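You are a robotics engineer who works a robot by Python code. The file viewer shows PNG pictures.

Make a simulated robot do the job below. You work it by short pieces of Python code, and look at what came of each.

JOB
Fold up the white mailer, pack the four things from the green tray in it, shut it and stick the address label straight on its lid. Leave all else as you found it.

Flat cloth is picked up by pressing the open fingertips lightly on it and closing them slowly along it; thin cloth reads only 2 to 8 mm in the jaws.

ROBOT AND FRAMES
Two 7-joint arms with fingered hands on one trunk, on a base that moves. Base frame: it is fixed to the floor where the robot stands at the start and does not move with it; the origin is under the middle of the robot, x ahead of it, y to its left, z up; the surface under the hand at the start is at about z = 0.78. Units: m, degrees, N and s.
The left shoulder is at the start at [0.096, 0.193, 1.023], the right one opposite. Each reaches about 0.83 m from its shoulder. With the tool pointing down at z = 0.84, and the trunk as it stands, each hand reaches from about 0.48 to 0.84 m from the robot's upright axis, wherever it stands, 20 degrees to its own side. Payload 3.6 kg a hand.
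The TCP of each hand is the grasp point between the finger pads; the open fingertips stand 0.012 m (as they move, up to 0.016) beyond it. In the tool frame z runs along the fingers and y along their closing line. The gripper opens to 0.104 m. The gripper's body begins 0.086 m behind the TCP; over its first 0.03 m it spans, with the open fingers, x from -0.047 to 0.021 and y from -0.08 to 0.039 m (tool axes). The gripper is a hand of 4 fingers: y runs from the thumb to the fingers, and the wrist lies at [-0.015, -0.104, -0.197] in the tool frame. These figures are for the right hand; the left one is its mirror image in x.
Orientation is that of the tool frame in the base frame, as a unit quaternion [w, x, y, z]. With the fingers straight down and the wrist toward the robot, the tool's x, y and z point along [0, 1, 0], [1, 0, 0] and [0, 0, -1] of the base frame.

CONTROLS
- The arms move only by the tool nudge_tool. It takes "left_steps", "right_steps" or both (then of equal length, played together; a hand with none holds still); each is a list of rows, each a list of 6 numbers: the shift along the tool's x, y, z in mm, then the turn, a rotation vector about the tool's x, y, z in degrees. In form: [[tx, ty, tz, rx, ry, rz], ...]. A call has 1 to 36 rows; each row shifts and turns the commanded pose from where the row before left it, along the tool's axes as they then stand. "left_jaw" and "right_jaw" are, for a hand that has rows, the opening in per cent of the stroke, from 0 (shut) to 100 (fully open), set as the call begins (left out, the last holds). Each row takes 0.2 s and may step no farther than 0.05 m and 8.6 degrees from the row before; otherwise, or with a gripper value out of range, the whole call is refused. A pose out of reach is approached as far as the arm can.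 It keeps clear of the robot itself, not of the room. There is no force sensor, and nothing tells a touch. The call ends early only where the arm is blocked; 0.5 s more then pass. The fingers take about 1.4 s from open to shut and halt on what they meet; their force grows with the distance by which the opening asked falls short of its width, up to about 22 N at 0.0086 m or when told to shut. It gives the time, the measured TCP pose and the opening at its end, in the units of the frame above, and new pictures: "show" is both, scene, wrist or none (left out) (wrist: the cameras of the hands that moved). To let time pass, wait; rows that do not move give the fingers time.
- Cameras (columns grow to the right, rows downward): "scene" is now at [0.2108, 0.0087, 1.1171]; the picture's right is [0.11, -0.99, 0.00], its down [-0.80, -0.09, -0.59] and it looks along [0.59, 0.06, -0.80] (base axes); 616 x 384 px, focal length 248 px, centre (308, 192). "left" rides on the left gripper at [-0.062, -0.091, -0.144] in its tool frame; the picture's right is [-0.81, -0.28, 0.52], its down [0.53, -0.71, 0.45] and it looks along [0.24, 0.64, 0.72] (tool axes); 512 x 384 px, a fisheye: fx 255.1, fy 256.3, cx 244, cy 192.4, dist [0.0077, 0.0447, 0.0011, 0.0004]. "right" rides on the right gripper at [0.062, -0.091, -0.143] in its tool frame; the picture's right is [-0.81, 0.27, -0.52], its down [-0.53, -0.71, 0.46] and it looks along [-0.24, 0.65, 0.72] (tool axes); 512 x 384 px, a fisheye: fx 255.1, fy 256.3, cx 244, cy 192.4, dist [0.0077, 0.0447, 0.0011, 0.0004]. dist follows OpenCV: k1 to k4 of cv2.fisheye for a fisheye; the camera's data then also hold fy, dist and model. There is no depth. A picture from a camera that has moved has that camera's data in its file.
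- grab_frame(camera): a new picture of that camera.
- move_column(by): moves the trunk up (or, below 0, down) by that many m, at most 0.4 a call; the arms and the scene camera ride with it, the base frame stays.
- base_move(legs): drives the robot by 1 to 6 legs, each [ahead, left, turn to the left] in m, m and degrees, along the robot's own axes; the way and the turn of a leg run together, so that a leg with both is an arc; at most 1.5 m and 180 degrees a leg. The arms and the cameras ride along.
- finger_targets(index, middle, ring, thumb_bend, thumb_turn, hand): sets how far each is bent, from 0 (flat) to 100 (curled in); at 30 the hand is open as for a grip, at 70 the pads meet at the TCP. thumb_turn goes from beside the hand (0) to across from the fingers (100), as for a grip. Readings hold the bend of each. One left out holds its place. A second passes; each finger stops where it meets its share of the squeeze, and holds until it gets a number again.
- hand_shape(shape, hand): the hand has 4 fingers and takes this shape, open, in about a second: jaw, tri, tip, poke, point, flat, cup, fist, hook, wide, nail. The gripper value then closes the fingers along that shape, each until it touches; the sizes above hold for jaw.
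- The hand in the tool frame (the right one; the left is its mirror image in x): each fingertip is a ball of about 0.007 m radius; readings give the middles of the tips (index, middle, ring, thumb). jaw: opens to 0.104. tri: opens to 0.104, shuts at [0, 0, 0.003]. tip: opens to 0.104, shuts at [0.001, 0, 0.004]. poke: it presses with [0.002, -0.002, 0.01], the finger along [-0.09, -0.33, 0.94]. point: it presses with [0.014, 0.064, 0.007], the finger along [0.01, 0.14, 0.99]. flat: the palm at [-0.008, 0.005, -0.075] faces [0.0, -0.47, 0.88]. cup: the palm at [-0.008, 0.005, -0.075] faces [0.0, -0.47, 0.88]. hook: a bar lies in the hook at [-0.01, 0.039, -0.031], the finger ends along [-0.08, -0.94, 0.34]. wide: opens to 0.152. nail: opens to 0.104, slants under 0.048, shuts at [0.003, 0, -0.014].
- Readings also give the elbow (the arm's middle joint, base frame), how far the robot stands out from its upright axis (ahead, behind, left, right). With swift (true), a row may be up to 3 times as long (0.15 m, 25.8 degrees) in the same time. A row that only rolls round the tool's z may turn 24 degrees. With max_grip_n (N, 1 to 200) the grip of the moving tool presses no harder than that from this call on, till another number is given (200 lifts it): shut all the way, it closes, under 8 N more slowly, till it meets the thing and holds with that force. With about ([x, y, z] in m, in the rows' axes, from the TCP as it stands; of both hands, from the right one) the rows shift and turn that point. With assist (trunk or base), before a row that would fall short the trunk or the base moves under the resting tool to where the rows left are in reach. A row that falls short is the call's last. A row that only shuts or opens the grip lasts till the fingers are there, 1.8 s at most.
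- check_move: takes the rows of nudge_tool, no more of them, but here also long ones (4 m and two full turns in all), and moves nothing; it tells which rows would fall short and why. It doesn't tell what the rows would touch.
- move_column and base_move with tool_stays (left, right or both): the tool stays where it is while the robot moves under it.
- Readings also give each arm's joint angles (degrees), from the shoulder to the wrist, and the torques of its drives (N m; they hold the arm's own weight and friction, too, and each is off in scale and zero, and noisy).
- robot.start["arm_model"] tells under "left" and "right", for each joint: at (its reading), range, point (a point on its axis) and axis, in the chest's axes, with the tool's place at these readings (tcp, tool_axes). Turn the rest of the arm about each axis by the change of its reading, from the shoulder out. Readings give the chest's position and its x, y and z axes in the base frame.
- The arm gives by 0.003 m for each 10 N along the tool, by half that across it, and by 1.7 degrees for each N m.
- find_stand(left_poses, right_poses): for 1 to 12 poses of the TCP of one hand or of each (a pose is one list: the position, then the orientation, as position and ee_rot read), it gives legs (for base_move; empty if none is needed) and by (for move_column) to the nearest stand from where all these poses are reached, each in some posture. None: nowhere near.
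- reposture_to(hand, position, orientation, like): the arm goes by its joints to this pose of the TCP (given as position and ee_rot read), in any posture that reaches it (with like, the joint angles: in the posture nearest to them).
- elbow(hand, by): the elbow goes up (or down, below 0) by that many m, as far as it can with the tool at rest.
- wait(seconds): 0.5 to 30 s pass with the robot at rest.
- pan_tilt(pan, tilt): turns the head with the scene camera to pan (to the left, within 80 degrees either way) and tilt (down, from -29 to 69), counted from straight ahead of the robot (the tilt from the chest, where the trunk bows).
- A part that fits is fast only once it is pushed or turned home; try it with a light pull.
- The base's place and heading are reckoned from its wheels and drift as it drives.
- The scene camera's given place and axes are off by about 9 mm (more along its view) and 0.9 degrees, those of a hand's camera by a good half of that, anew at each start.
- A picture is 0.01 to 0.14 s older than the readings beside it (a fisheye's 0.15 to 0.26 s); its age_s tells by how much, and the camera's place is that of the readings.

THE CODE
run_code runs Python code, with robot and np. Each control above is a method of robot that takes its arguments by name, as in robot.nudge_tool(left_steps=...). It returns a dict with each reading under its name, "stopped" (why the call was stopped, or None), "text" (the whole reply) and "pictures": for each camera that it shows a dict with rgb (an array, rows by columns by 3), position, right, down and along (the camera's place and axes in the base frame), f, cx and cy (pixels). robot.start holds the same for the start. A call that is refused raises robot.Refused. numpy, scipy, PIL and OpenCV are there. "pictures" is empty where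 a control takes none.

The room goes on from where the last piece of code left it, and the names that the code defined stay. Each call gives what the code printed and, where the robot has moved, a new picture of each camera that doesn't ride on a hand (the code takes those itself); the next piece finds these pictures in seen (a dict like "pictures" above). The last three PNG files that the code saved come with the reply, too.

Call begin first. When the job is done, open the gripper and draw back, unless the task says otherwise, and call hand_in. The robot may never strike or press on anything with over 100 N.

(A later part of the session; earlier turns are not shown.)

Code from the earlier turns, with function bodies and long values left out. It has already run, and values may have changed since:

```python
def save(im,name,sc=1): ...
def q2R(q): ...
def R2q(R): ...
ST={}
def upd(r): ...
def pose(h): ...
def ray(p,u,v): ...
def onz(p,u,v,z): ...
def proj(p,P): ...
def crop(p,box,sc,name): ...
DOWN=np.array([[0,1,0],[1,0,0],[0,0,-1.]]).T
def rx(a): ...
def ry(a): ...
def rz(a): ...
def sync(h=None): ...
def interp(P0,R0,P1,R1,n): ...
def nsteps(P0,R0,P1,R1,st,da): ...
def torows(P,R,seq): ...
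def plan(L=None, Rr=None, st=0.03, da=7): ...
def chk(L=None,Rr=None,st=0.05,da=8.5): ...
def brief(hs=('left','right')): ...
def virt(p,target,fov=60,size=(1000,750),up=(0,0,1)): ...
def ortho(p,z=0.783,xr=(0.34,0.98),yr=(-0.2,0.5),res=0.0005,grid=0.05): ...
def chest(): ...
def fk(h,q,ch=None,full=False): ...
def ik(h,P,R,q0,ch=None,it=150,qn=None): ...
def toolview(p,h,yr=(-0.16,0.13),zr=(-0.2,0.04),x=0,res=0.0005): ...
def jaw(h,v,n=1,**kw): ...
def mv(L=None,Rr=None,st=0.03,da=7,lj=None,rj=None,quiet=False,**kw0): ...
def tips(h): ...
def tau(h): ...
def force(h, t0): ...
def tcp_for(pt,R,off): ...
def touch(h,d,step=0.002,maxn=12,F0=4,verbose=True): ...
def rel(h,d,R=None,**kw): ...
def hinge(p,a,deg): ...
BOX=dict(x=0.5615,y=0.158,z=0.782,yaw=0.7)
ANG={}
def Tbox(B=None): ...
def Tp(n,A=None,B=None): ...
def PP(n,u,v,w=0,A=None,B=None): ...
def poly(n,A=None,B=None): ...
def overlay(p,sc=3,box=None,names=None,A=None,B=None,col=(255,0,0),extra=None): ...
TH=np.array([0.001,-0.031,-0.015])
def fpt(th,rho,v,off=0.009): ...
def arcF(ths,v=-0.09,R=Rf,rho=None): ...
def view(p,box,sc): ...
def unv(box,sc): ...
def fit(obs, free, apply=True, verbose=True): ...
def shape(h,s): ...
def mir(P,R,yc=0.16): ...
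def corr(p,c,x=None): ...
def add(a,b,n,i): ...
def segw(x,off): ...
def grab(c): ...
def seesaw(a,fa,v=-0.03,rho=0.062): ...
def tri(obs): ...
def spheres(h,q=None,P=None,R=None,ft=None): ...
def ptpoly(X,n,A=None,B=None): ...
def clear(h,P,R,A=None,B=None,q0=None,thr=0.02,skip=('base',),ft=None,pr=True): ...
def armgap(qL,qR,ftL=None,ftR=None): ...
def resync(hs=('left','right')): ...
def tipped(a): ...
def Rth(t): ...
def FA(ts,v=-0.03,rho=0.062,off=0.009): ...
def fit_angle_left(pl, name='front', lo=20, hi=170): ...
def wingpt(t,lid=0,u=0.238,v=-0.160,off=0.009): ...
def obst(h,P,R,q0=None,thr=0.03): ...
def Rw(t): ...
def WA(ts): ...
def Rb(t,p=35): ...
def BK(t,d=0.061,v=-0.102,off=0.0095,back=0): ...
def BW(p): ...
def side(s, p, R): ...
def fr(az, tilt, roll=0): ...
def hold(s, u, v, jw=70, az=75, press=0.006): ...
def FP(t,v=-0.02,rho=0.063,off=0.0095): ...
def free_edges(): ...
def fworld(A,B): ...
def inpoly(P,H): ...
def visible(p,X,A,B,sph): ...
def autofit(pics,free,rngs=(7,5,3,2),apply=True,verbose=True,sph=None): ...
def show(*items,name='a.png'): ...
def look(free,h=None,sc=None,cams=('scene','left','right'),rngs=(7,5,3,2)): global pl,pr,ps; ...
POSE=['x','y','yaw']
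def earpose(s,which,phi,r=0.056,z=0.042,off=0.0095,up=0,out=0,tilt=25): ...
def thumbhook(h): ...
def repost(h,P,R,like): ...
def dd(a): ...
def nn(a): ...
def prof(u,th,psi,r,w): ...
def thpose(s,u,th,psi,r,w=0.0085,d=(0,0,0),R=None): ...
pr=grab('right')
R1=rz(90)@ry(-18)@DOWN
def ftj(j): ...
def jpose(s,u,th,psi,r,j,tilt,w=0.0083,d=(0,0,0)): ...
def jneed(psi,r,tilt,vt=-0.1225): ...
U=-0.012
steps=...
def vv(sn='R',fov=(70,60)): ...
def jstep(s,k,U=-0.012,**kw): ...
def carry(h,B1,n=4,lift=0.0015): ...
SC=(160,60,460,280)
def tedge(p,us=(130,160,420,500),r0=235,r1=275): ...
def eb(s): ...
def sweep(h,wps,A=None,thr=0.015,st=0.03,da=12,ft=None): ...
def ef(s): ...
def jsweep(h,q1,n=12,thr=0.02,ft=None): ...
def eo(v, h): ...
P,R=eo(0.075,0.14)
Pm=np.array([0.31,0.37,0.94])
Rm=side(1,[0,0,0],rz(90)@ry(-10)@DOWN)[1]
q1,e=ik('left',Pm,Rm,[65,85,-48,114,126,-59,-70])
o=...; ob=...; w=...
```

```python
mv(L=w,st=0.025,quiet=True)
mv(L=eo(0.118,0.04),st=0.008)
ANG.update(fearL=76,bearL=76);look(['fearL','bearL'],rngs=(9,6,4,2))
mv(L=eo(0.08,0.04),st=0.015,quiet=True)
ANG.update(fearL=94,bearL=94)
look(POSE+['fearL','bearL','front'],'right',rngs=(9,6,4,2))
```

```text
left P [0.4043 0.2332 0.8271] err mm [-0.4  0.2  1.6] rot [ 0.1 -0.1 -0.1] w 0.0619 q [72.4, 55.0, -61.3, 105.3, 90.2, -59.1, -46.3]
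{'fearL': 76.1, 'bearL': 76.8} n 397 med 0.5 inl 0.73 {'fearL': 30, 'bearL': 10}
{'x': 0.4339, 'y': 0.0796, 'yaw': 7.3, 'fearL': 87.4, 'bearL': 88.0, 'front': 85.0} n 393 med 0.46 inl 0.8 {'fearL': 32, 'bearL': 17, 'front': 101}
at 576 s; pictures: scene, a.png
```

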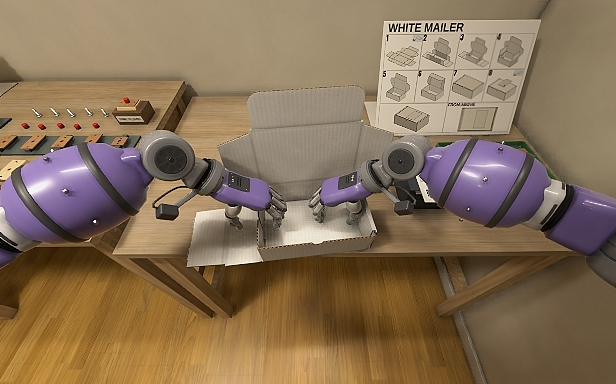

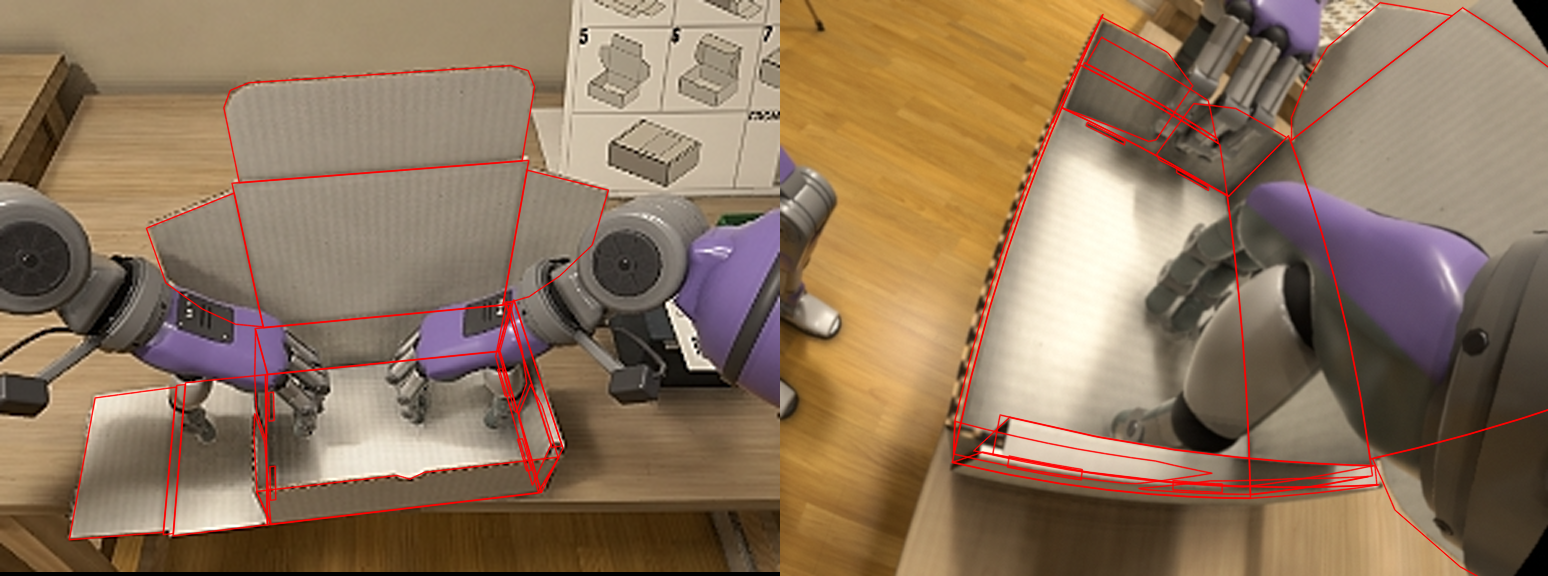

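```python
mv(L=[eo(0.08,0.14),(Pm,Rm)],quiet=True)
thumbhook('left')
look(POSE+['fearL','bearL','front','back','lid','wingL'])
pL=[thpose(1,-0.055,0,0,0.097,d=(0,0,0.04),R=R1),thpose(1,-0.055,0,0,0.097,d=(0,0,-0.004),R=R1),thpose(1,-0.055,0,0,0.068,d=(0,0,-0.004),R=R1),thpose(1,-0.055,3,3,0.062,R=R1),thpose(1,-0.054,15,15,0.059,R=R1),thpose(1,-0.052,30,20,0.057,R=rz(90)@ry(-14)@DOWN)]
for P,R in pL: print(P.round(3),(P+R@(TH*[-1,1,1])).round(3),obst('left',P,R))
r=chk(L=pL)
mv(L=pL[0],quiet=True);mv(L=pL[1],st=0.012)
ps=grab('scene');pl=grab('left');print(tips('left'))
show(overlay(ps,4,(130,170,280,300),extra=tips('left')),overlay(pl,1.5,extra=tips('left')))
```

```text
[[-0.0037, -0.0111, -0.0476], [0.0089, -0.0042, -0.047], [0.0248, -0.0071, -0.0563], [-0.0005, -0.0311, -0.0138]]
{'x': 0.4345, 'y': 0.0795, 'yaw': 7.4, 'fearL': 89.3, 'bearL': 88.0, 'front': 84.4, 'back': 92.3, 'lid': -5.3, 'wingL': 1.4} n 460 med 0.37 inl 0.87 {'fearL': 33, 'bearL': 24, 'front': 102, 'back': 0, 'lid': 0, 'wingL': 30}
[0.347 0.33  0.808] [0.342 0.364 0.813] {'wrist-table2': 28, 'thumb-table': 29}
[0.347 0.33  0.764] [0.342 0.364 0.769] {'fore-table2': 20, 'fore3-table2': 2, 'wrist-table2': -3, 'index-table': 24, 'middle-table': 13, 'ring-table': 12, 'thumb-table': 12}
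[0.351 0.301 0.764] [0.346 0.335 0.769] {'fore-table2': 18, 'fore3-table2': 17, 'wrist-table2': 24, 'index-table': 21, 'middle-table': 12, 'ring-table': 12, 'thumb-table': 9}
[0.352 0.296 0.779] [0.347 0.33  0.784] {'fore-table2': 28, 'fore3-table2': 29, 'middle-table': 27, 'ring-table': 27, 'thumb-table': 8}
[0.354 0.286 0.821] [0.349 0.32  0.826] {}
[0.359 0.266 0.855] [0.354 0.299 0.862] {}
every row is in reach
left fingertips at the last pose, as now bent (base frame): [[0.352, 0.289, 0.899], [0.366, 0.282, 0.9], [0.381, 0.289, 0.908], [0.354, 0.299, 0.861]]
left P [0.3475 0.3289 0.7656] err mm [ 0.  -1.3  1.3] rot [ 0.3  0.3 -0. ] w 0.0245 q [53.9, 69.5, -60.0, 93.0, 133.9, -49.8, -99.8]
[[0.3402 0.3553 0.8082]
 [0.3541 0.3482 0.8091]
 [0.3692 0.3557 0.817 ]
 [0.3427 0.3624 0.7693]]
at 587 s; pictures: scene, a.png
```

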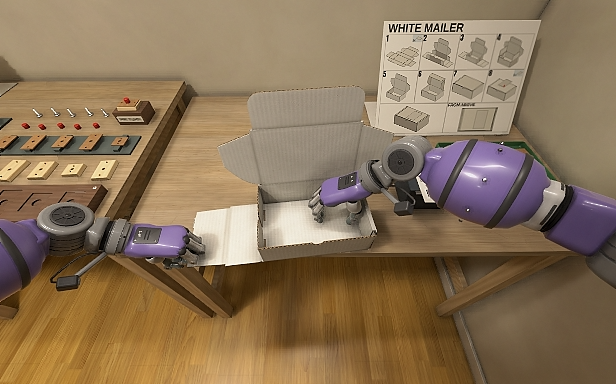

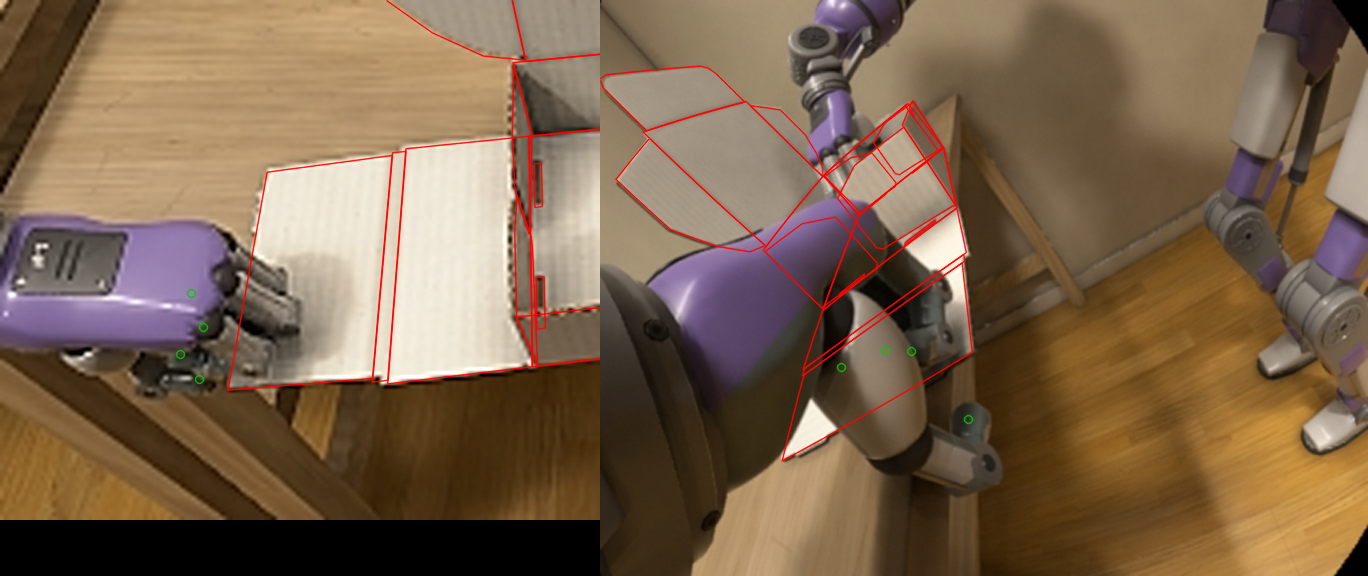

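```python
mv(L=pL[2:],st=0.008)
mv(L=[thpose(1,-.048,45,20,.056),thpose(1,-.044,57,22,.055)],st=0.012)
ANG.update(sideL=60,topL=9,inL=6)
look(POSE+['sideL','inL','lid','wingL','front'],'left')
c=PP('inL',0.07,0.25)
save(np.hstack([virt(pl,c,50,(600,500))['rgb'],virt(pr,c,40,(600,500))['rgb']]),'b.png')
```

```text
left P [0.3603 0.2662 0.8556] err mm [1.4 0.4 0.3] rot [-0.1  0.1 -0. ] w 0.0249 q [68.4, 72.0, -63.5, 112.0, 117.3, -46.0, -68.4]
left P [0.3737 0.2175 0.8944] err mm [ 0.3  1.2 -0.4] rot [-0.2 -0.1  0.1] w 0.0249 q [77.6, 65.1, -64.3, 117.1, 103.2, -50.5, -46.2]
{'x': 0.4341, 'y': 0.0793, 'yaw': 7.3, 'sideL': 59.5, 'inL': 4.1, 'lid': -5.2, 'wingL': 1.9, 'front': 85.0} n 394 med 0.48 inl 0.8 {'sideL': 34, 'inL': 52, 'lid': 0, 'wingL': 24, 'front': 102}
at 593 s; pictures: scene, a.png, b.png
```

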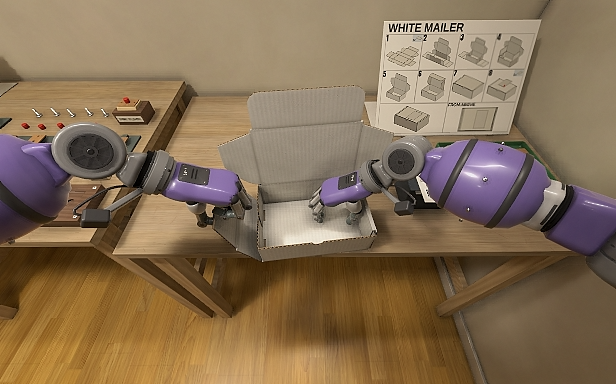

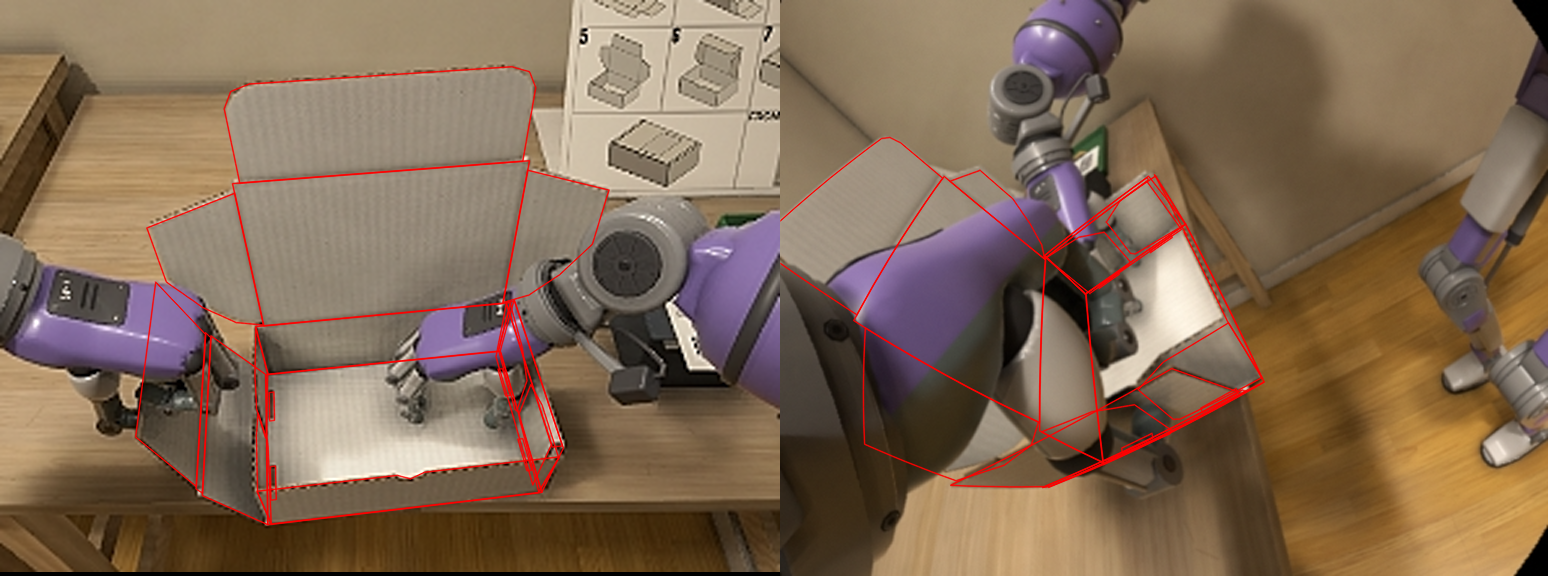

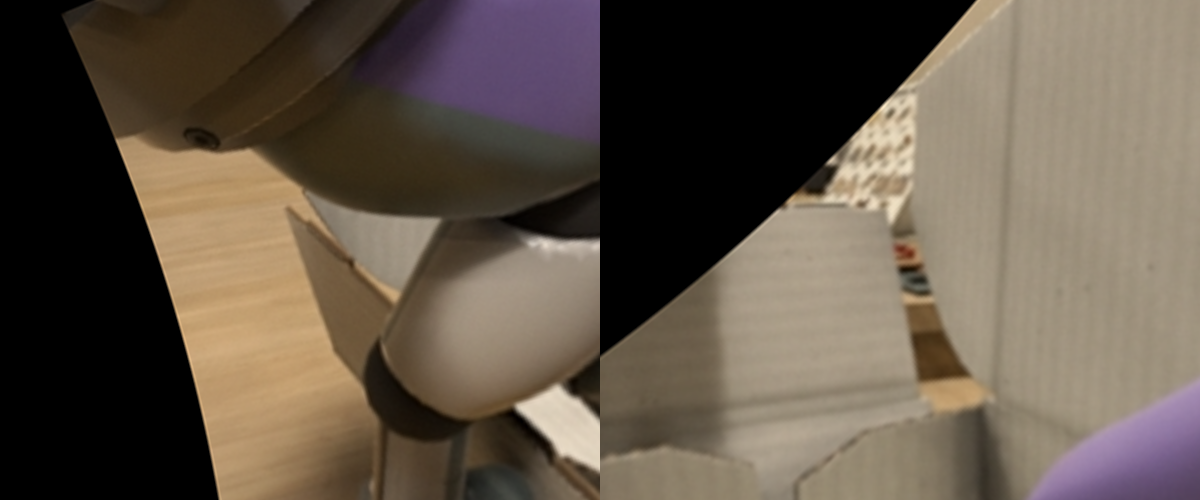

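```python
mv(L=[thpose(1,-.042,66,22,.054),thpose(1,-.04,74,22,.053)],st=0.006)
ANG.update(sideL=76,topL=9,inL=6)
look(POSE+['sideL','inL','lid','wingL'])
c=PP('inL',0.07,0.25)
show(overlay(ps,2.3,SC),virt(pl,c,50,(500,500))['rgb'],virt(pr,c,40,(500,500))['rgb'])
```

```text
left P [0.3818 0.1788 0.9056] err mm [-0.3  0.2 -0.2] rot [-0.2 -0.1  0.2] w 0.0248 q [80.6, 58.8, -65.0, 117.2, 97.3, -51.6, -37.4]
{'x': 0.4338, 'y': 0.0796, 'yaw': 7.5, 'sideL': 75.9, 'inL': 6.8, 'lid': -5.7, 'wingL': -0.9} n 401 med 0.46 inl 0.82 {'sideL': 33, 'inL': 50, 'lid': 0, 'wingL': 16}
at 595 s; pictures: scene, a.png
```

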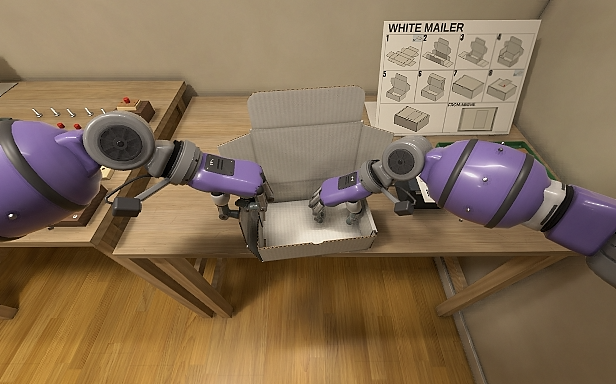

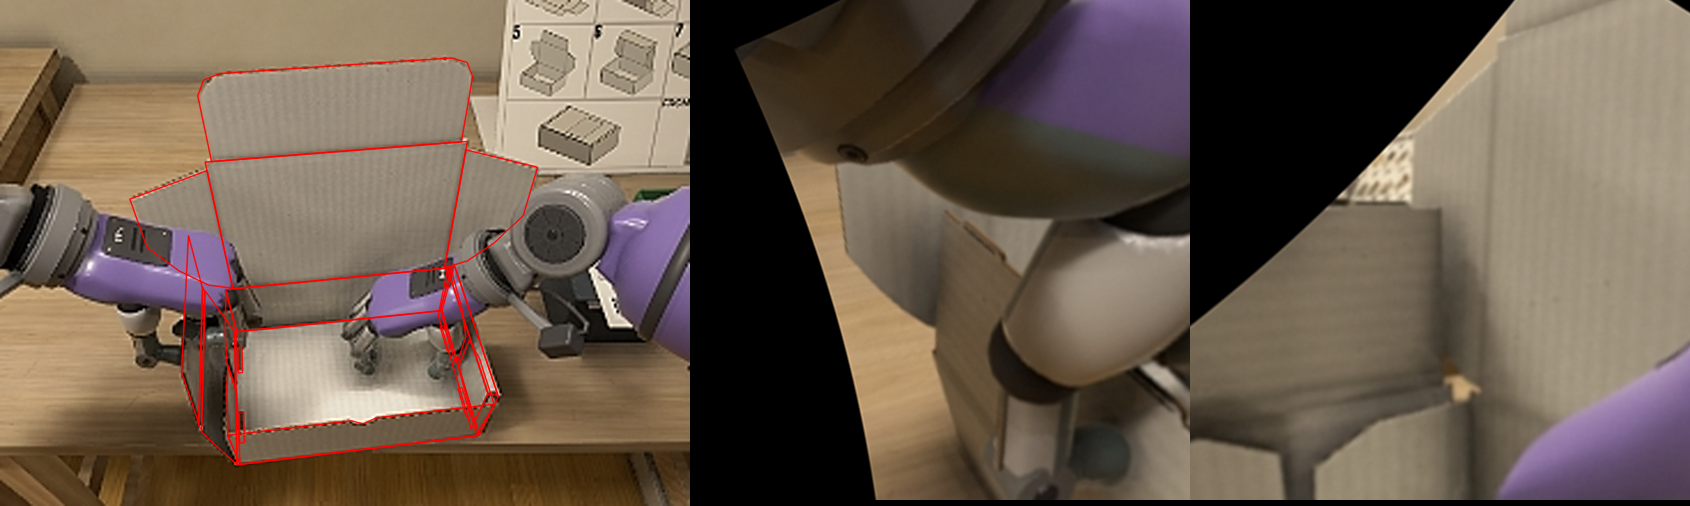

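```python
w=[thpose(1,-.036,89,20,.053),thpose(1,-.03,90,42,.053),thpose(1,-.025,90,62,.053),thpose(1,-.02,90,80,.053,w=0.009)]
q,_=ik('left',*w[-1],ST['left_joint angles']);print(armgap(q,ST['right_joint angles']))
mv(L=w,st=0.008)
ANG.update(sideL=89,topL=45,inL=35)
look(POSE+['sideL','topL','inL','front']);vv('L')
w=[thpose(1,-.025,90,60,.053),thpose(1,-.03,85,40,.053),thpose(1,-.03,68,38,.053),thpose(1,-.03,52,36,.053),thpose(1,-.03,50,36,.053,d=(0,-0.02,0.07))]
mv(L=w,st=0.015,quiet=True);rel('left',[-0.01,0.03,0.03],quiet=True)
shape('left','jaw');jaw('left',60)
ANG.update(sideL=54,topL=20,inL=14)
look(POSE+['sideL','inL','front'])
```

```text
(23, 'ring', 'palm')
left P [0.4122 0.1006 0.8719] err mm [ 0.5 -1.4  0.6] rot [-0.2 -0.1 -0. ] w 0.0245 q [82.9, 43.3, -70.7, 108.0, 86.9, -49.5, -30.2]
{'x': 0.433, 'y': 0.0783, 'yaw': 7.4, 'sideL': 88.2, 'topL': 58.6, 'inL': 21.5, 'front': 85.3} n 393 med 0.49 inl 0.78 {'sideL': 29, 'topL': 5, 'inL': 81, 'front': 99}
{'x': 0.4336, 'y': 0.0796, 'yaw': 7.3, 'sideL': 55.8, 'inL': 12.7, 'front': 85.0} n 422 med 0.46 inl 0.74 {'sideL': 24, 'inL': 79, 'front': 95}
at 605 s; pictures: scene, a.png
```

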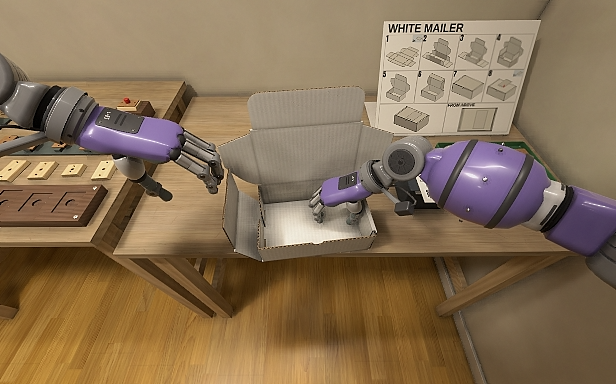

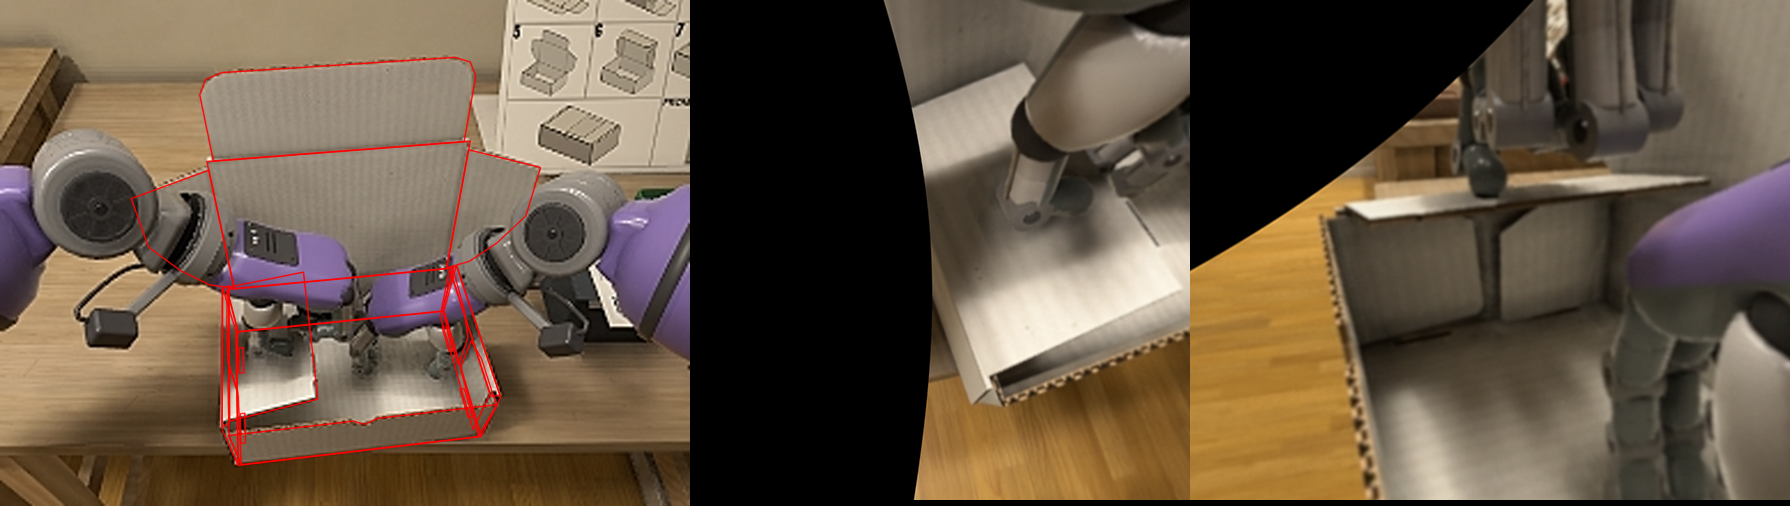

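```python
PJ=[jpose(1,U,th,psi,r,j,tl,d=d) for th,psi,r,j,tl,d in steps]
q=None;ok=True
for (P,R),(th,psi,r,j,tl,d) in zip(PJ,steps):
    q,o=clear('left',P,R,dict(ANG,sideL=th,topL=psi/2,inL=psi/2),q0=q,thr=0.012,ft=ftj(j)*[-1,1,1],skip=('base','inL','sideL','topL','fearL','bearL'),pr=False)
    g=armgap(q,ST['right_joint angles']);ok&=(not o) and g[0]>25
    if o or g[0]<40: print(psi,o,g)
r=chk(L=PJ)
if ok and 'every row' in r['text']:
    mv(L=PJ[0],quiet=True);mv(L=PJ[1],quiet=True,st=0.02);mv(L=PJ[2:6],st=0.012)
    for k in (6,7,8,9): jstep(1,k,quiet=True)
    ANG.update(sideL=89,topL=75,inL=70)
    look(POSE+['sideL','topL','inL','front']);vv('L');brief()
```

```text
every row is in reach
left fingertips at the last pose, as now bent (base frame): [[0.407, 0.15, 0.802], [0.424, 0.149, 0.802], [0.44, 0.152, 0.806], [0.403, 0.224, 0.803]]
left P [0.4096 0.176  0.869 ] err mm [0.2 1.6 2. ] rot [-0.2  0.1  0.1] w 0.0625 q [74.7, 56.0, -64.7, 106.5, 108.6, -45.5, -56.0]
100 [[-0.0059, 0.036, 0.0038], [0.0112, 0.0332, 0.0023], [0.0271, 0.0333, -0.0005], [-0.0001, -0.0382, 0.0026]]
115 [[-0.0064, 0.0334, 0.0033], [0.0114, 0.0325, 0.0042], [0.0271, 0.0333, -0.0005], [-0.0001, -0.0341, 0.003]]
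130 [[-0.0056, 0.0287, 0.0041], [0.0106, 0.0299, 0.004], [0.0278, 0.0259, 0.0007], [0.0, -0.0286, 0.0029]]
145 [[-0.0063, 0.0242, 0.0029], [0.0116, 0.0254, 0.0036], [0.0271, 0.0234, -0.0004], [-0.0001, -0.0243, 0.0017]]
{'x': 0.4332, 'y': 0.0777, 'yaw': 7.4, 'sideL': 88.6, 'topL': 87.9, 'inL': 56.9, 'front': 87.6} n 328 med 0.5 inl 0.73 {'sideL': 25, 'topL': 7, 'inL': 42, 'front': 101}
left P [0.4108 0.1756 0.822 ] err mm [1.3 2.1 0.6] rot [ 0.2 -0.   0.1] w 0.0372 q [77.3, 51.4, -70.9, 104.1, 94.5, -47.6, -46.3]
right P [0.4421 0.0256 0.7953] err mm [1.6 2.3 8.3] rot [-0.  -0.3  0.1] w 0.052 q [81.9, 40.9, -75.3, 94.2, 85.8, -51.7, -39.6]
at 614 s; pictures: scene, a.png
```

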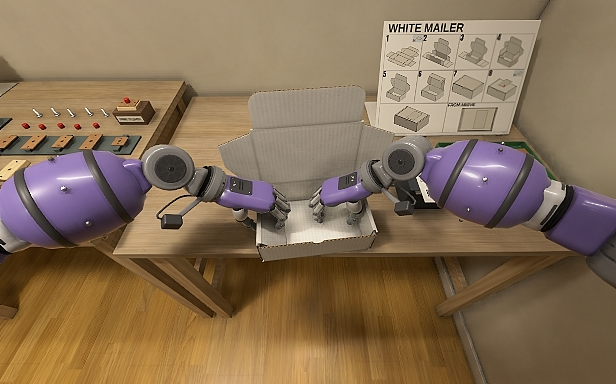

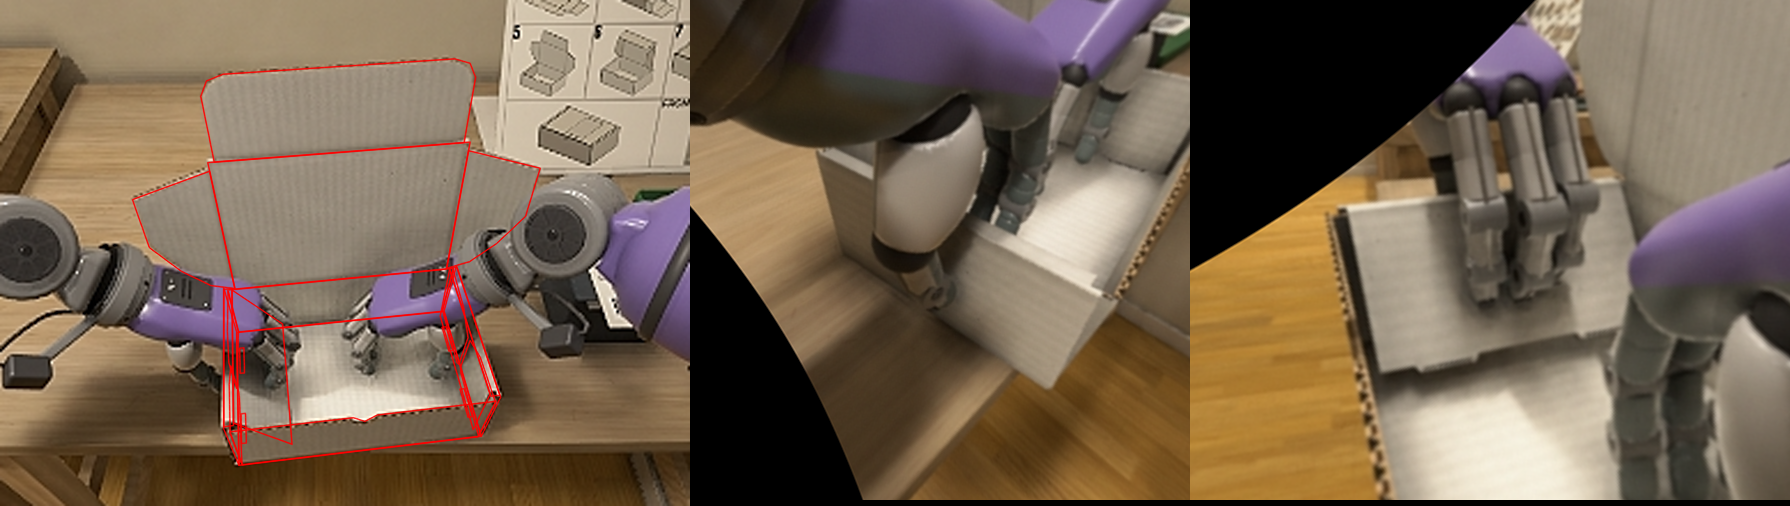

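```python
BOX['y']=0.0788
for k in (10,11): jstep(1,k,quiet=True)
p=side(1,[-0.012,-0.1115,0.026],rz(90)@DOWN)
mv(L=p,st=0.003,lj=5,quiet=True);upd(robot.wait(seconds=0.5))
jaw('left',0);upd(robot.wait(seconds=0.5));print(ST['left_fingertips'],ST['left_bend']);brief()
pr=grab('right');c=BW([-0.03,0.108,0.005]);v0=virt(pr,c,25,(600,400))['rgb']
jaw('left',25);upd(robot.wait(seconds=0.5));print(ST['left_fingertips'])
ANG.update(sideL=88.5,topL=90,inL=91.5,fearL=90,bearL=90)
look(POSE+['sideL','inL','front']);vv('L',fov=(60,45))
save(np.hstack([v0,virt(pr,c,25,(600,400))['rgb']]),'b.png')
```

```text
160 [[-0.0062, 0.0163, 0.0037], [0.0118, 0.0176, 0.0029], [0.0271, 0.0228, 0.0003], [0.0004, -0.0174, 0.0011]]
170 [[-0.0041, 0.017, 0.0028], [0.0118, 0.0176, 0.0029], [0.0269, 0.0188, 0.0002], [0.0003, -0.0164, 0.0017]]
[[-0.0053, 0.0166, 0.0027], [0.0116, 0.0179, 0.0035], [0.0261, 0.0174, -0.0001], [-0.0004, -0.0143, 0.0024]] [63.0, 63.0, 63.0, 63.0, 100.0]
left P [0.4083 0.1847 0.8149] err mm [ 1.4 -3.1  7.4] rot [-0.7 -0.3 -0.2] w 0.0228 q [80.2, 50.1, -73.6, 104.7, 87.2, -52.0, -39.2]
right P [0.4421 0.0257 0.7962] err mm [1.6 2.4 9.2] rot [-0.  -0.3  0.3] w 0.0517 q [81.9, 40.8, -75.3, 94.1, 86.0, -51.9, -39.8]
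[[-0.0061, 0.0209, 0.0037], [0.012, 0.0206, 0.0024], [0.0283, 0.0204, -0.0002], [-0.0008, -0.0167, 0.0025]]
{'x': 0.4339, 'y': 0.0778, 'yaw': 7.4, 'sideL': 86.8, 'inL': 72.3, 'front': 87.5} n 323 med 0.54 inl 0.71 {'sideL': 26, 'inL': 37, 'front': 93}
at 620 s; pictures: scene, a.png, b.png
```

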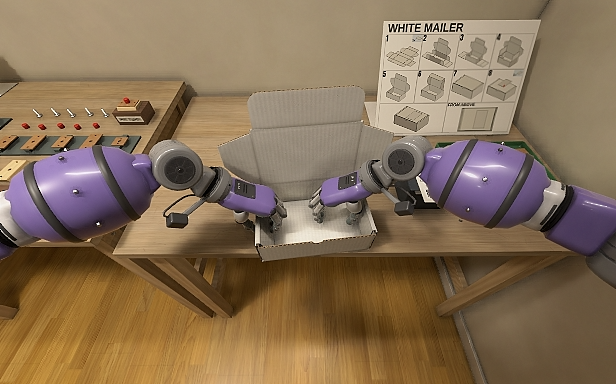

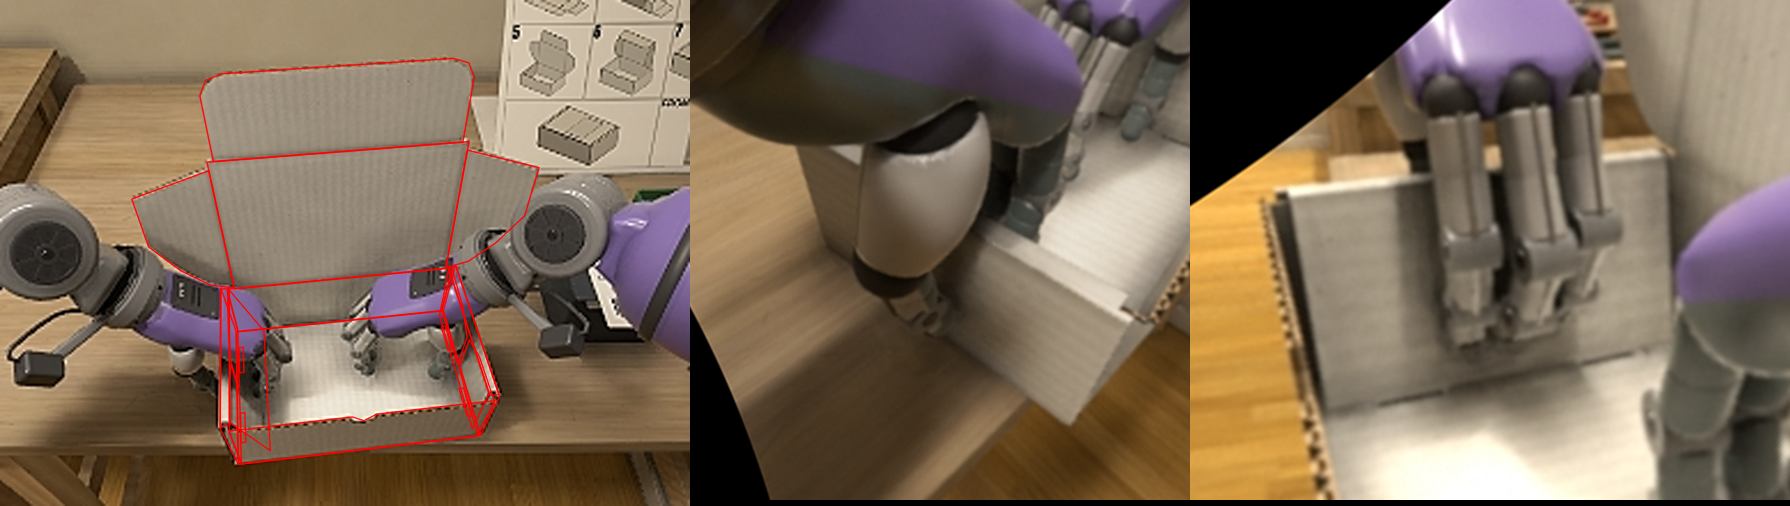

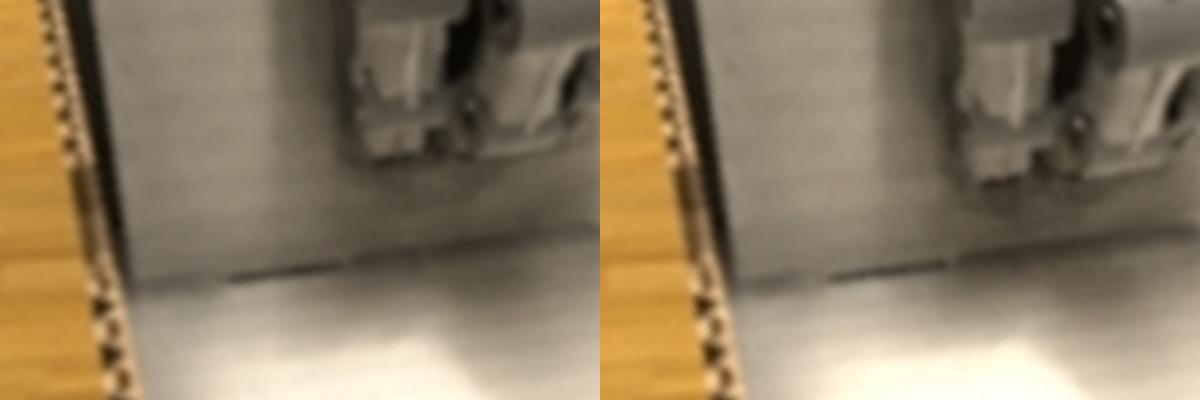

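```python
brief(['left'])
P,R=side(1,[-0.012,-0.104,0.033],rz(90)@DOWN)
mv(L=(P,R),st=0.004,lj=33);upd(robot.wait(seconds=0.6));print(ST['left_fingertips'])
ANG.update(sideL=88,topL=88,inL=70)
look(POSE+['sideL','topL','inL','front'])
show(crop2(ps) if False else overlay(ps,7,(235,195,315,270),names=[]),virt(pl,BW([-0.06,0.11,0.07]),25,(500,500))['rgb'],virt(pr,BW([-0.02,0.1,0.04]),40,(600,500))['rgb'])
```

```text
left P [0.4084 0.1848 0.8115] err mm [ 1.5 -3.   4. ] rot [-0.3 -0.5 -0.1] w 0.0269 q [80.0, 50.1, -73.8, 104.5, 86.8, -51.9, -39.1]
left P [0.4082 0.1805 0.8146] err mm [-0.4  1.1  0.1] rot [-0.   0.   0.2] w 0.035 q [82.2, 49.5, -75.7, 104.9, 86.5, -51.9, -36.9]
[[-0.0057, 0.023, 0.0038], [0.0121, 0.0222, 0.0025], [0.028, 0.024, 0.0004], [0.0005, -0.0201, 0.0019]]
{'x': 0.4334, 'y': 0.0773, 'yaw': 7.3, 'sideL': 87.3, 'topL': 121.8, 'inL': 37.3, 'front': 87.3} n 337 med 0.51 inl 0.74 {'sideL': 25, 'topL': 7, 'inL': 40, 'front': 102}
at 622 s; pictures: scene, a.png
```

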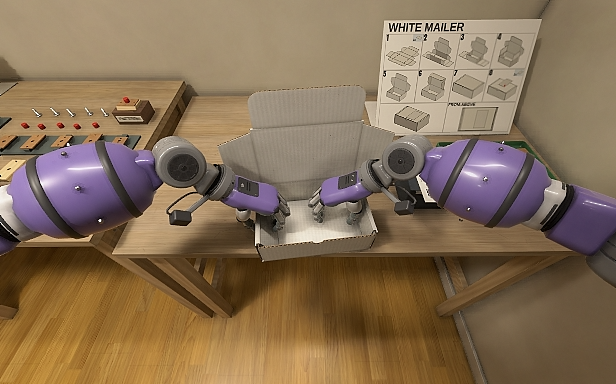

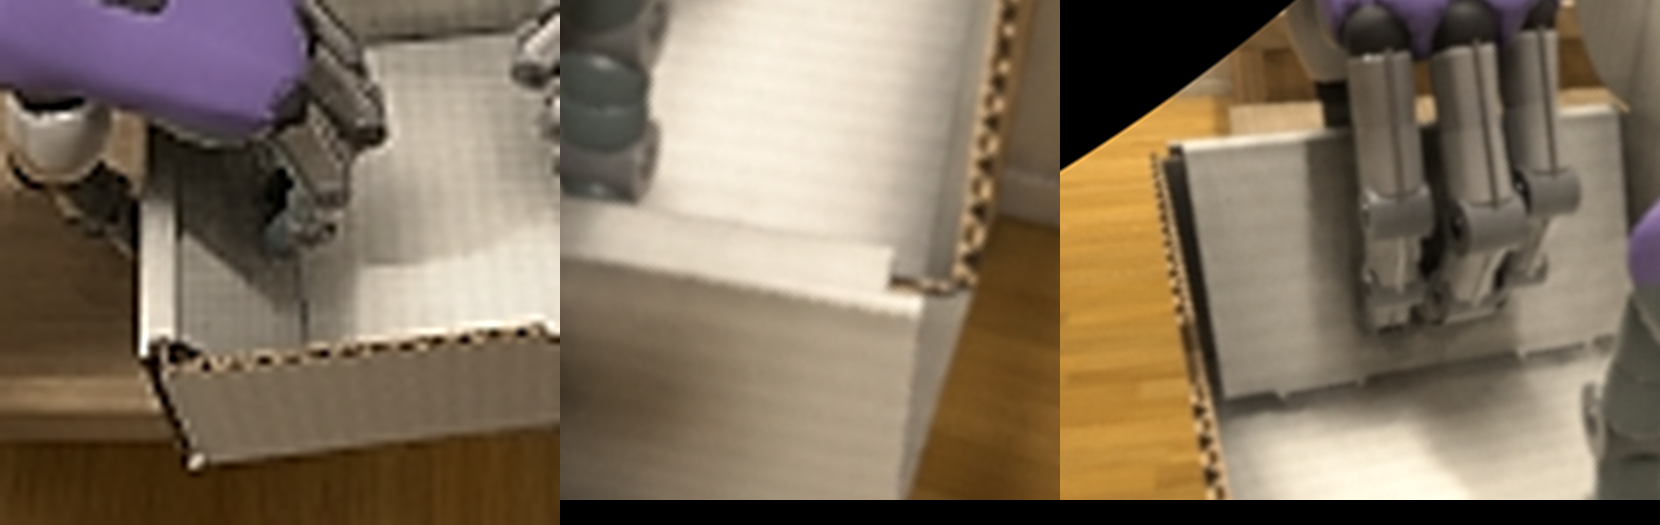

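```python
P,R=side(1,[-0.012,-0.101,0.021],rz(90)@DOWN)
clear('left',P,R,ft=ftj(38)*[-1,1,1],thr=0.012)
jaw('left',42);mv(L=(P,R),st=0.004)
P,R=side(1,[-0.012,-0.106,0.021],rz(90)@DOWN)
mv(L=(P,R),st=0.002,lj=15);upd(robot.wait(seconds=0.6));print(ST['left_fingertips']);brief(['left'])
P,R=side(1,[-0.012,-0.109,0.023],rz(90)@ry(-6)@DOWN)
mv(L=(P,R),st=0.002,da=2,lj=0);upd(robot.wait(seconds=0.6));print(ST['left_fingertips']);brief(['left'])
ps=grab('scene');pl=grab('left');pr=grab('right')
show(overlay(ps,7,(235,195,315,270),names=[]),virt(pl,BW([-0.06,0.11,0.07]),25,(500,500))['rgb'],virt(pr,BW([-0.02,0.1,0.04]),40,(600,500))['rgb'])
```

```text
left ik 0.0000 [ 81.  48. -76. 103.  86. -51. -38.] {'thumb0-sideL': 5, 'thumb0-topL': 5, 'index-inL': 4, 'middle-inL': 4, 'ring-inL': 6, 'thumb-fearL': 9, 'thumb-sideL': 5}
left P [0.4098 0.1754 0.8026] err mm [ 1.1 -0.6  0.1] rot [-0.1 -0.   0.2] w 0.0426 q [81.2, 48.4, -76.1, 103.6, 85.6, -50.9, -37.4]
left P [0.4082 0.1826 0.8008] err mm [ 0.2  1.6 -1.7] rot [0.1 0.1 0.2] w 0.0274 q [80.8, 48.9, -75.9, 103.2, 86.2, -50.8, -38.6]
[[-0.0049, 0.0164, 0.0034], [0.0113, 0.0165, 0.0036], [0.0272, 0.0173, 0.0002], [-0.0006, -0.0156, 0.0025]]
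left P [0.409  0.1835 0.8004] err mm [ 1.   2.5 -2.1] rot [0.1 0.  0.2] w 0.0203 q [80.8, 49.1, -75.9, 103.2, 86.3, -50.9, -38.7]
left P [0.4066 0.1856 0.8012] err mm [-1.   1.7 -3.3] rot [0.4 0.3 0.2] w 0.0149 q [77.2, 51.5, -73.2, 102.5, 93.4, -47.0, -47.1]
[[-0.0047, 0.01, 0.0033], [0.0116, 0.0114, 0.0027], [0.0267, 0.0121, -0.0005], [-0.0011, -0.0084, 0.0004]]
left P [0.4064 0.1852 0.8016] err mm [-1.2  1.3 -2.9] rot [0.2 0.2 0.1] w 0.0101 q [77.2, 51.5, -73.1, 102.5, 93.4, -47.0, -47.1]
at 628 s; pictures: scene, a.png
```

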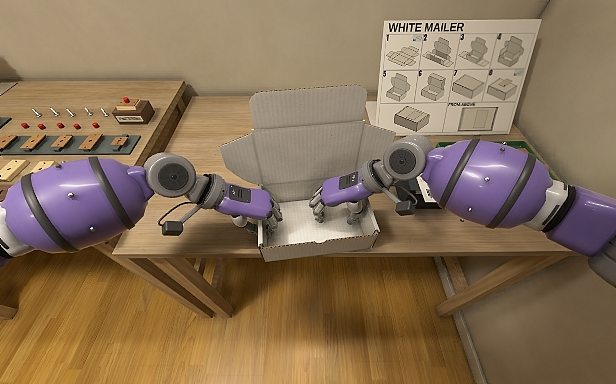

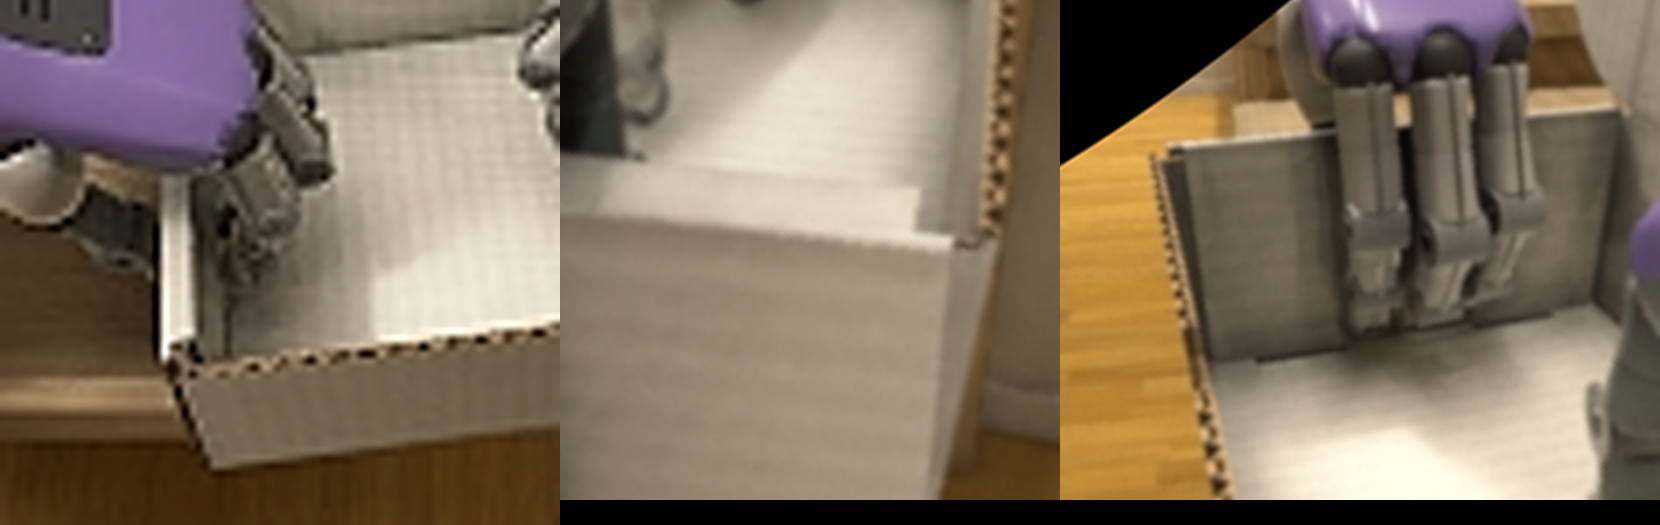

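```python
P0=pose('left')[0]
R=side(1,[0,0,0],rz(90)@DOWN)[1]
mv(L=(P0+[0,0,-0.0025],R),st=0.002,da=2);upd(robot.wait(seconds=0.5));print(ST['left_fingertips'],ST['left_width'])
pr=grab('right');c=BW([-0.0,0.105,0.01]);v0=virt(pr,c,35,(700,350))['rgb']
jaw('left',30);upd(robot.wait(seconds=0.6));print(ST['left_fingertips'])
rel('left',[0,0,0.10],st=0.02,quiet=True)
ANG.update(sideL=88.5,topL=90,inL=91.5);BOX['y']-=0.004
look(POSE+['sideL','inL','front'],rngs=(9,6,4,2));vv('L',fov=(60,45))
save(np.hstack([v0,virt(pr,c,35,(700,350))['rgb']]),'b.png')
```

```text
left P [0.4066 0.1852 0.801 ] err mm [0.2 0.  1.9] rot [-0.1 -0.   0. ] w 0.0101 q [80.2, 49.6, -75.3, 103.4, 87.0, -50.9, -39.8]
[[-0.0047, 0.01, 0.0033], [0.0116, 0.0114, 0.0027], [0.0267, 0.0121, -0.0005], [-0.0011, -0.0084, 0.0004]] 0.0101
[[-0.0058, 0.0238, 0.0042], [0.0115, 0.0216, 0.004], [0.0274, 0.0235, -0.0006], [0.0004, -0.0229, 0.0029]]
{'x': 0.4325, 'y': 0.0745, 'yaw': 8.0, 'sideL': 88.1, 'inL': 99.1, 'front': 87.4} n 345 med 0.52 inl 0.73 {'sideL': 33, 'inL': 39, 'front': 97}
at 633 s; pictures: scene, a.png, b.png
```

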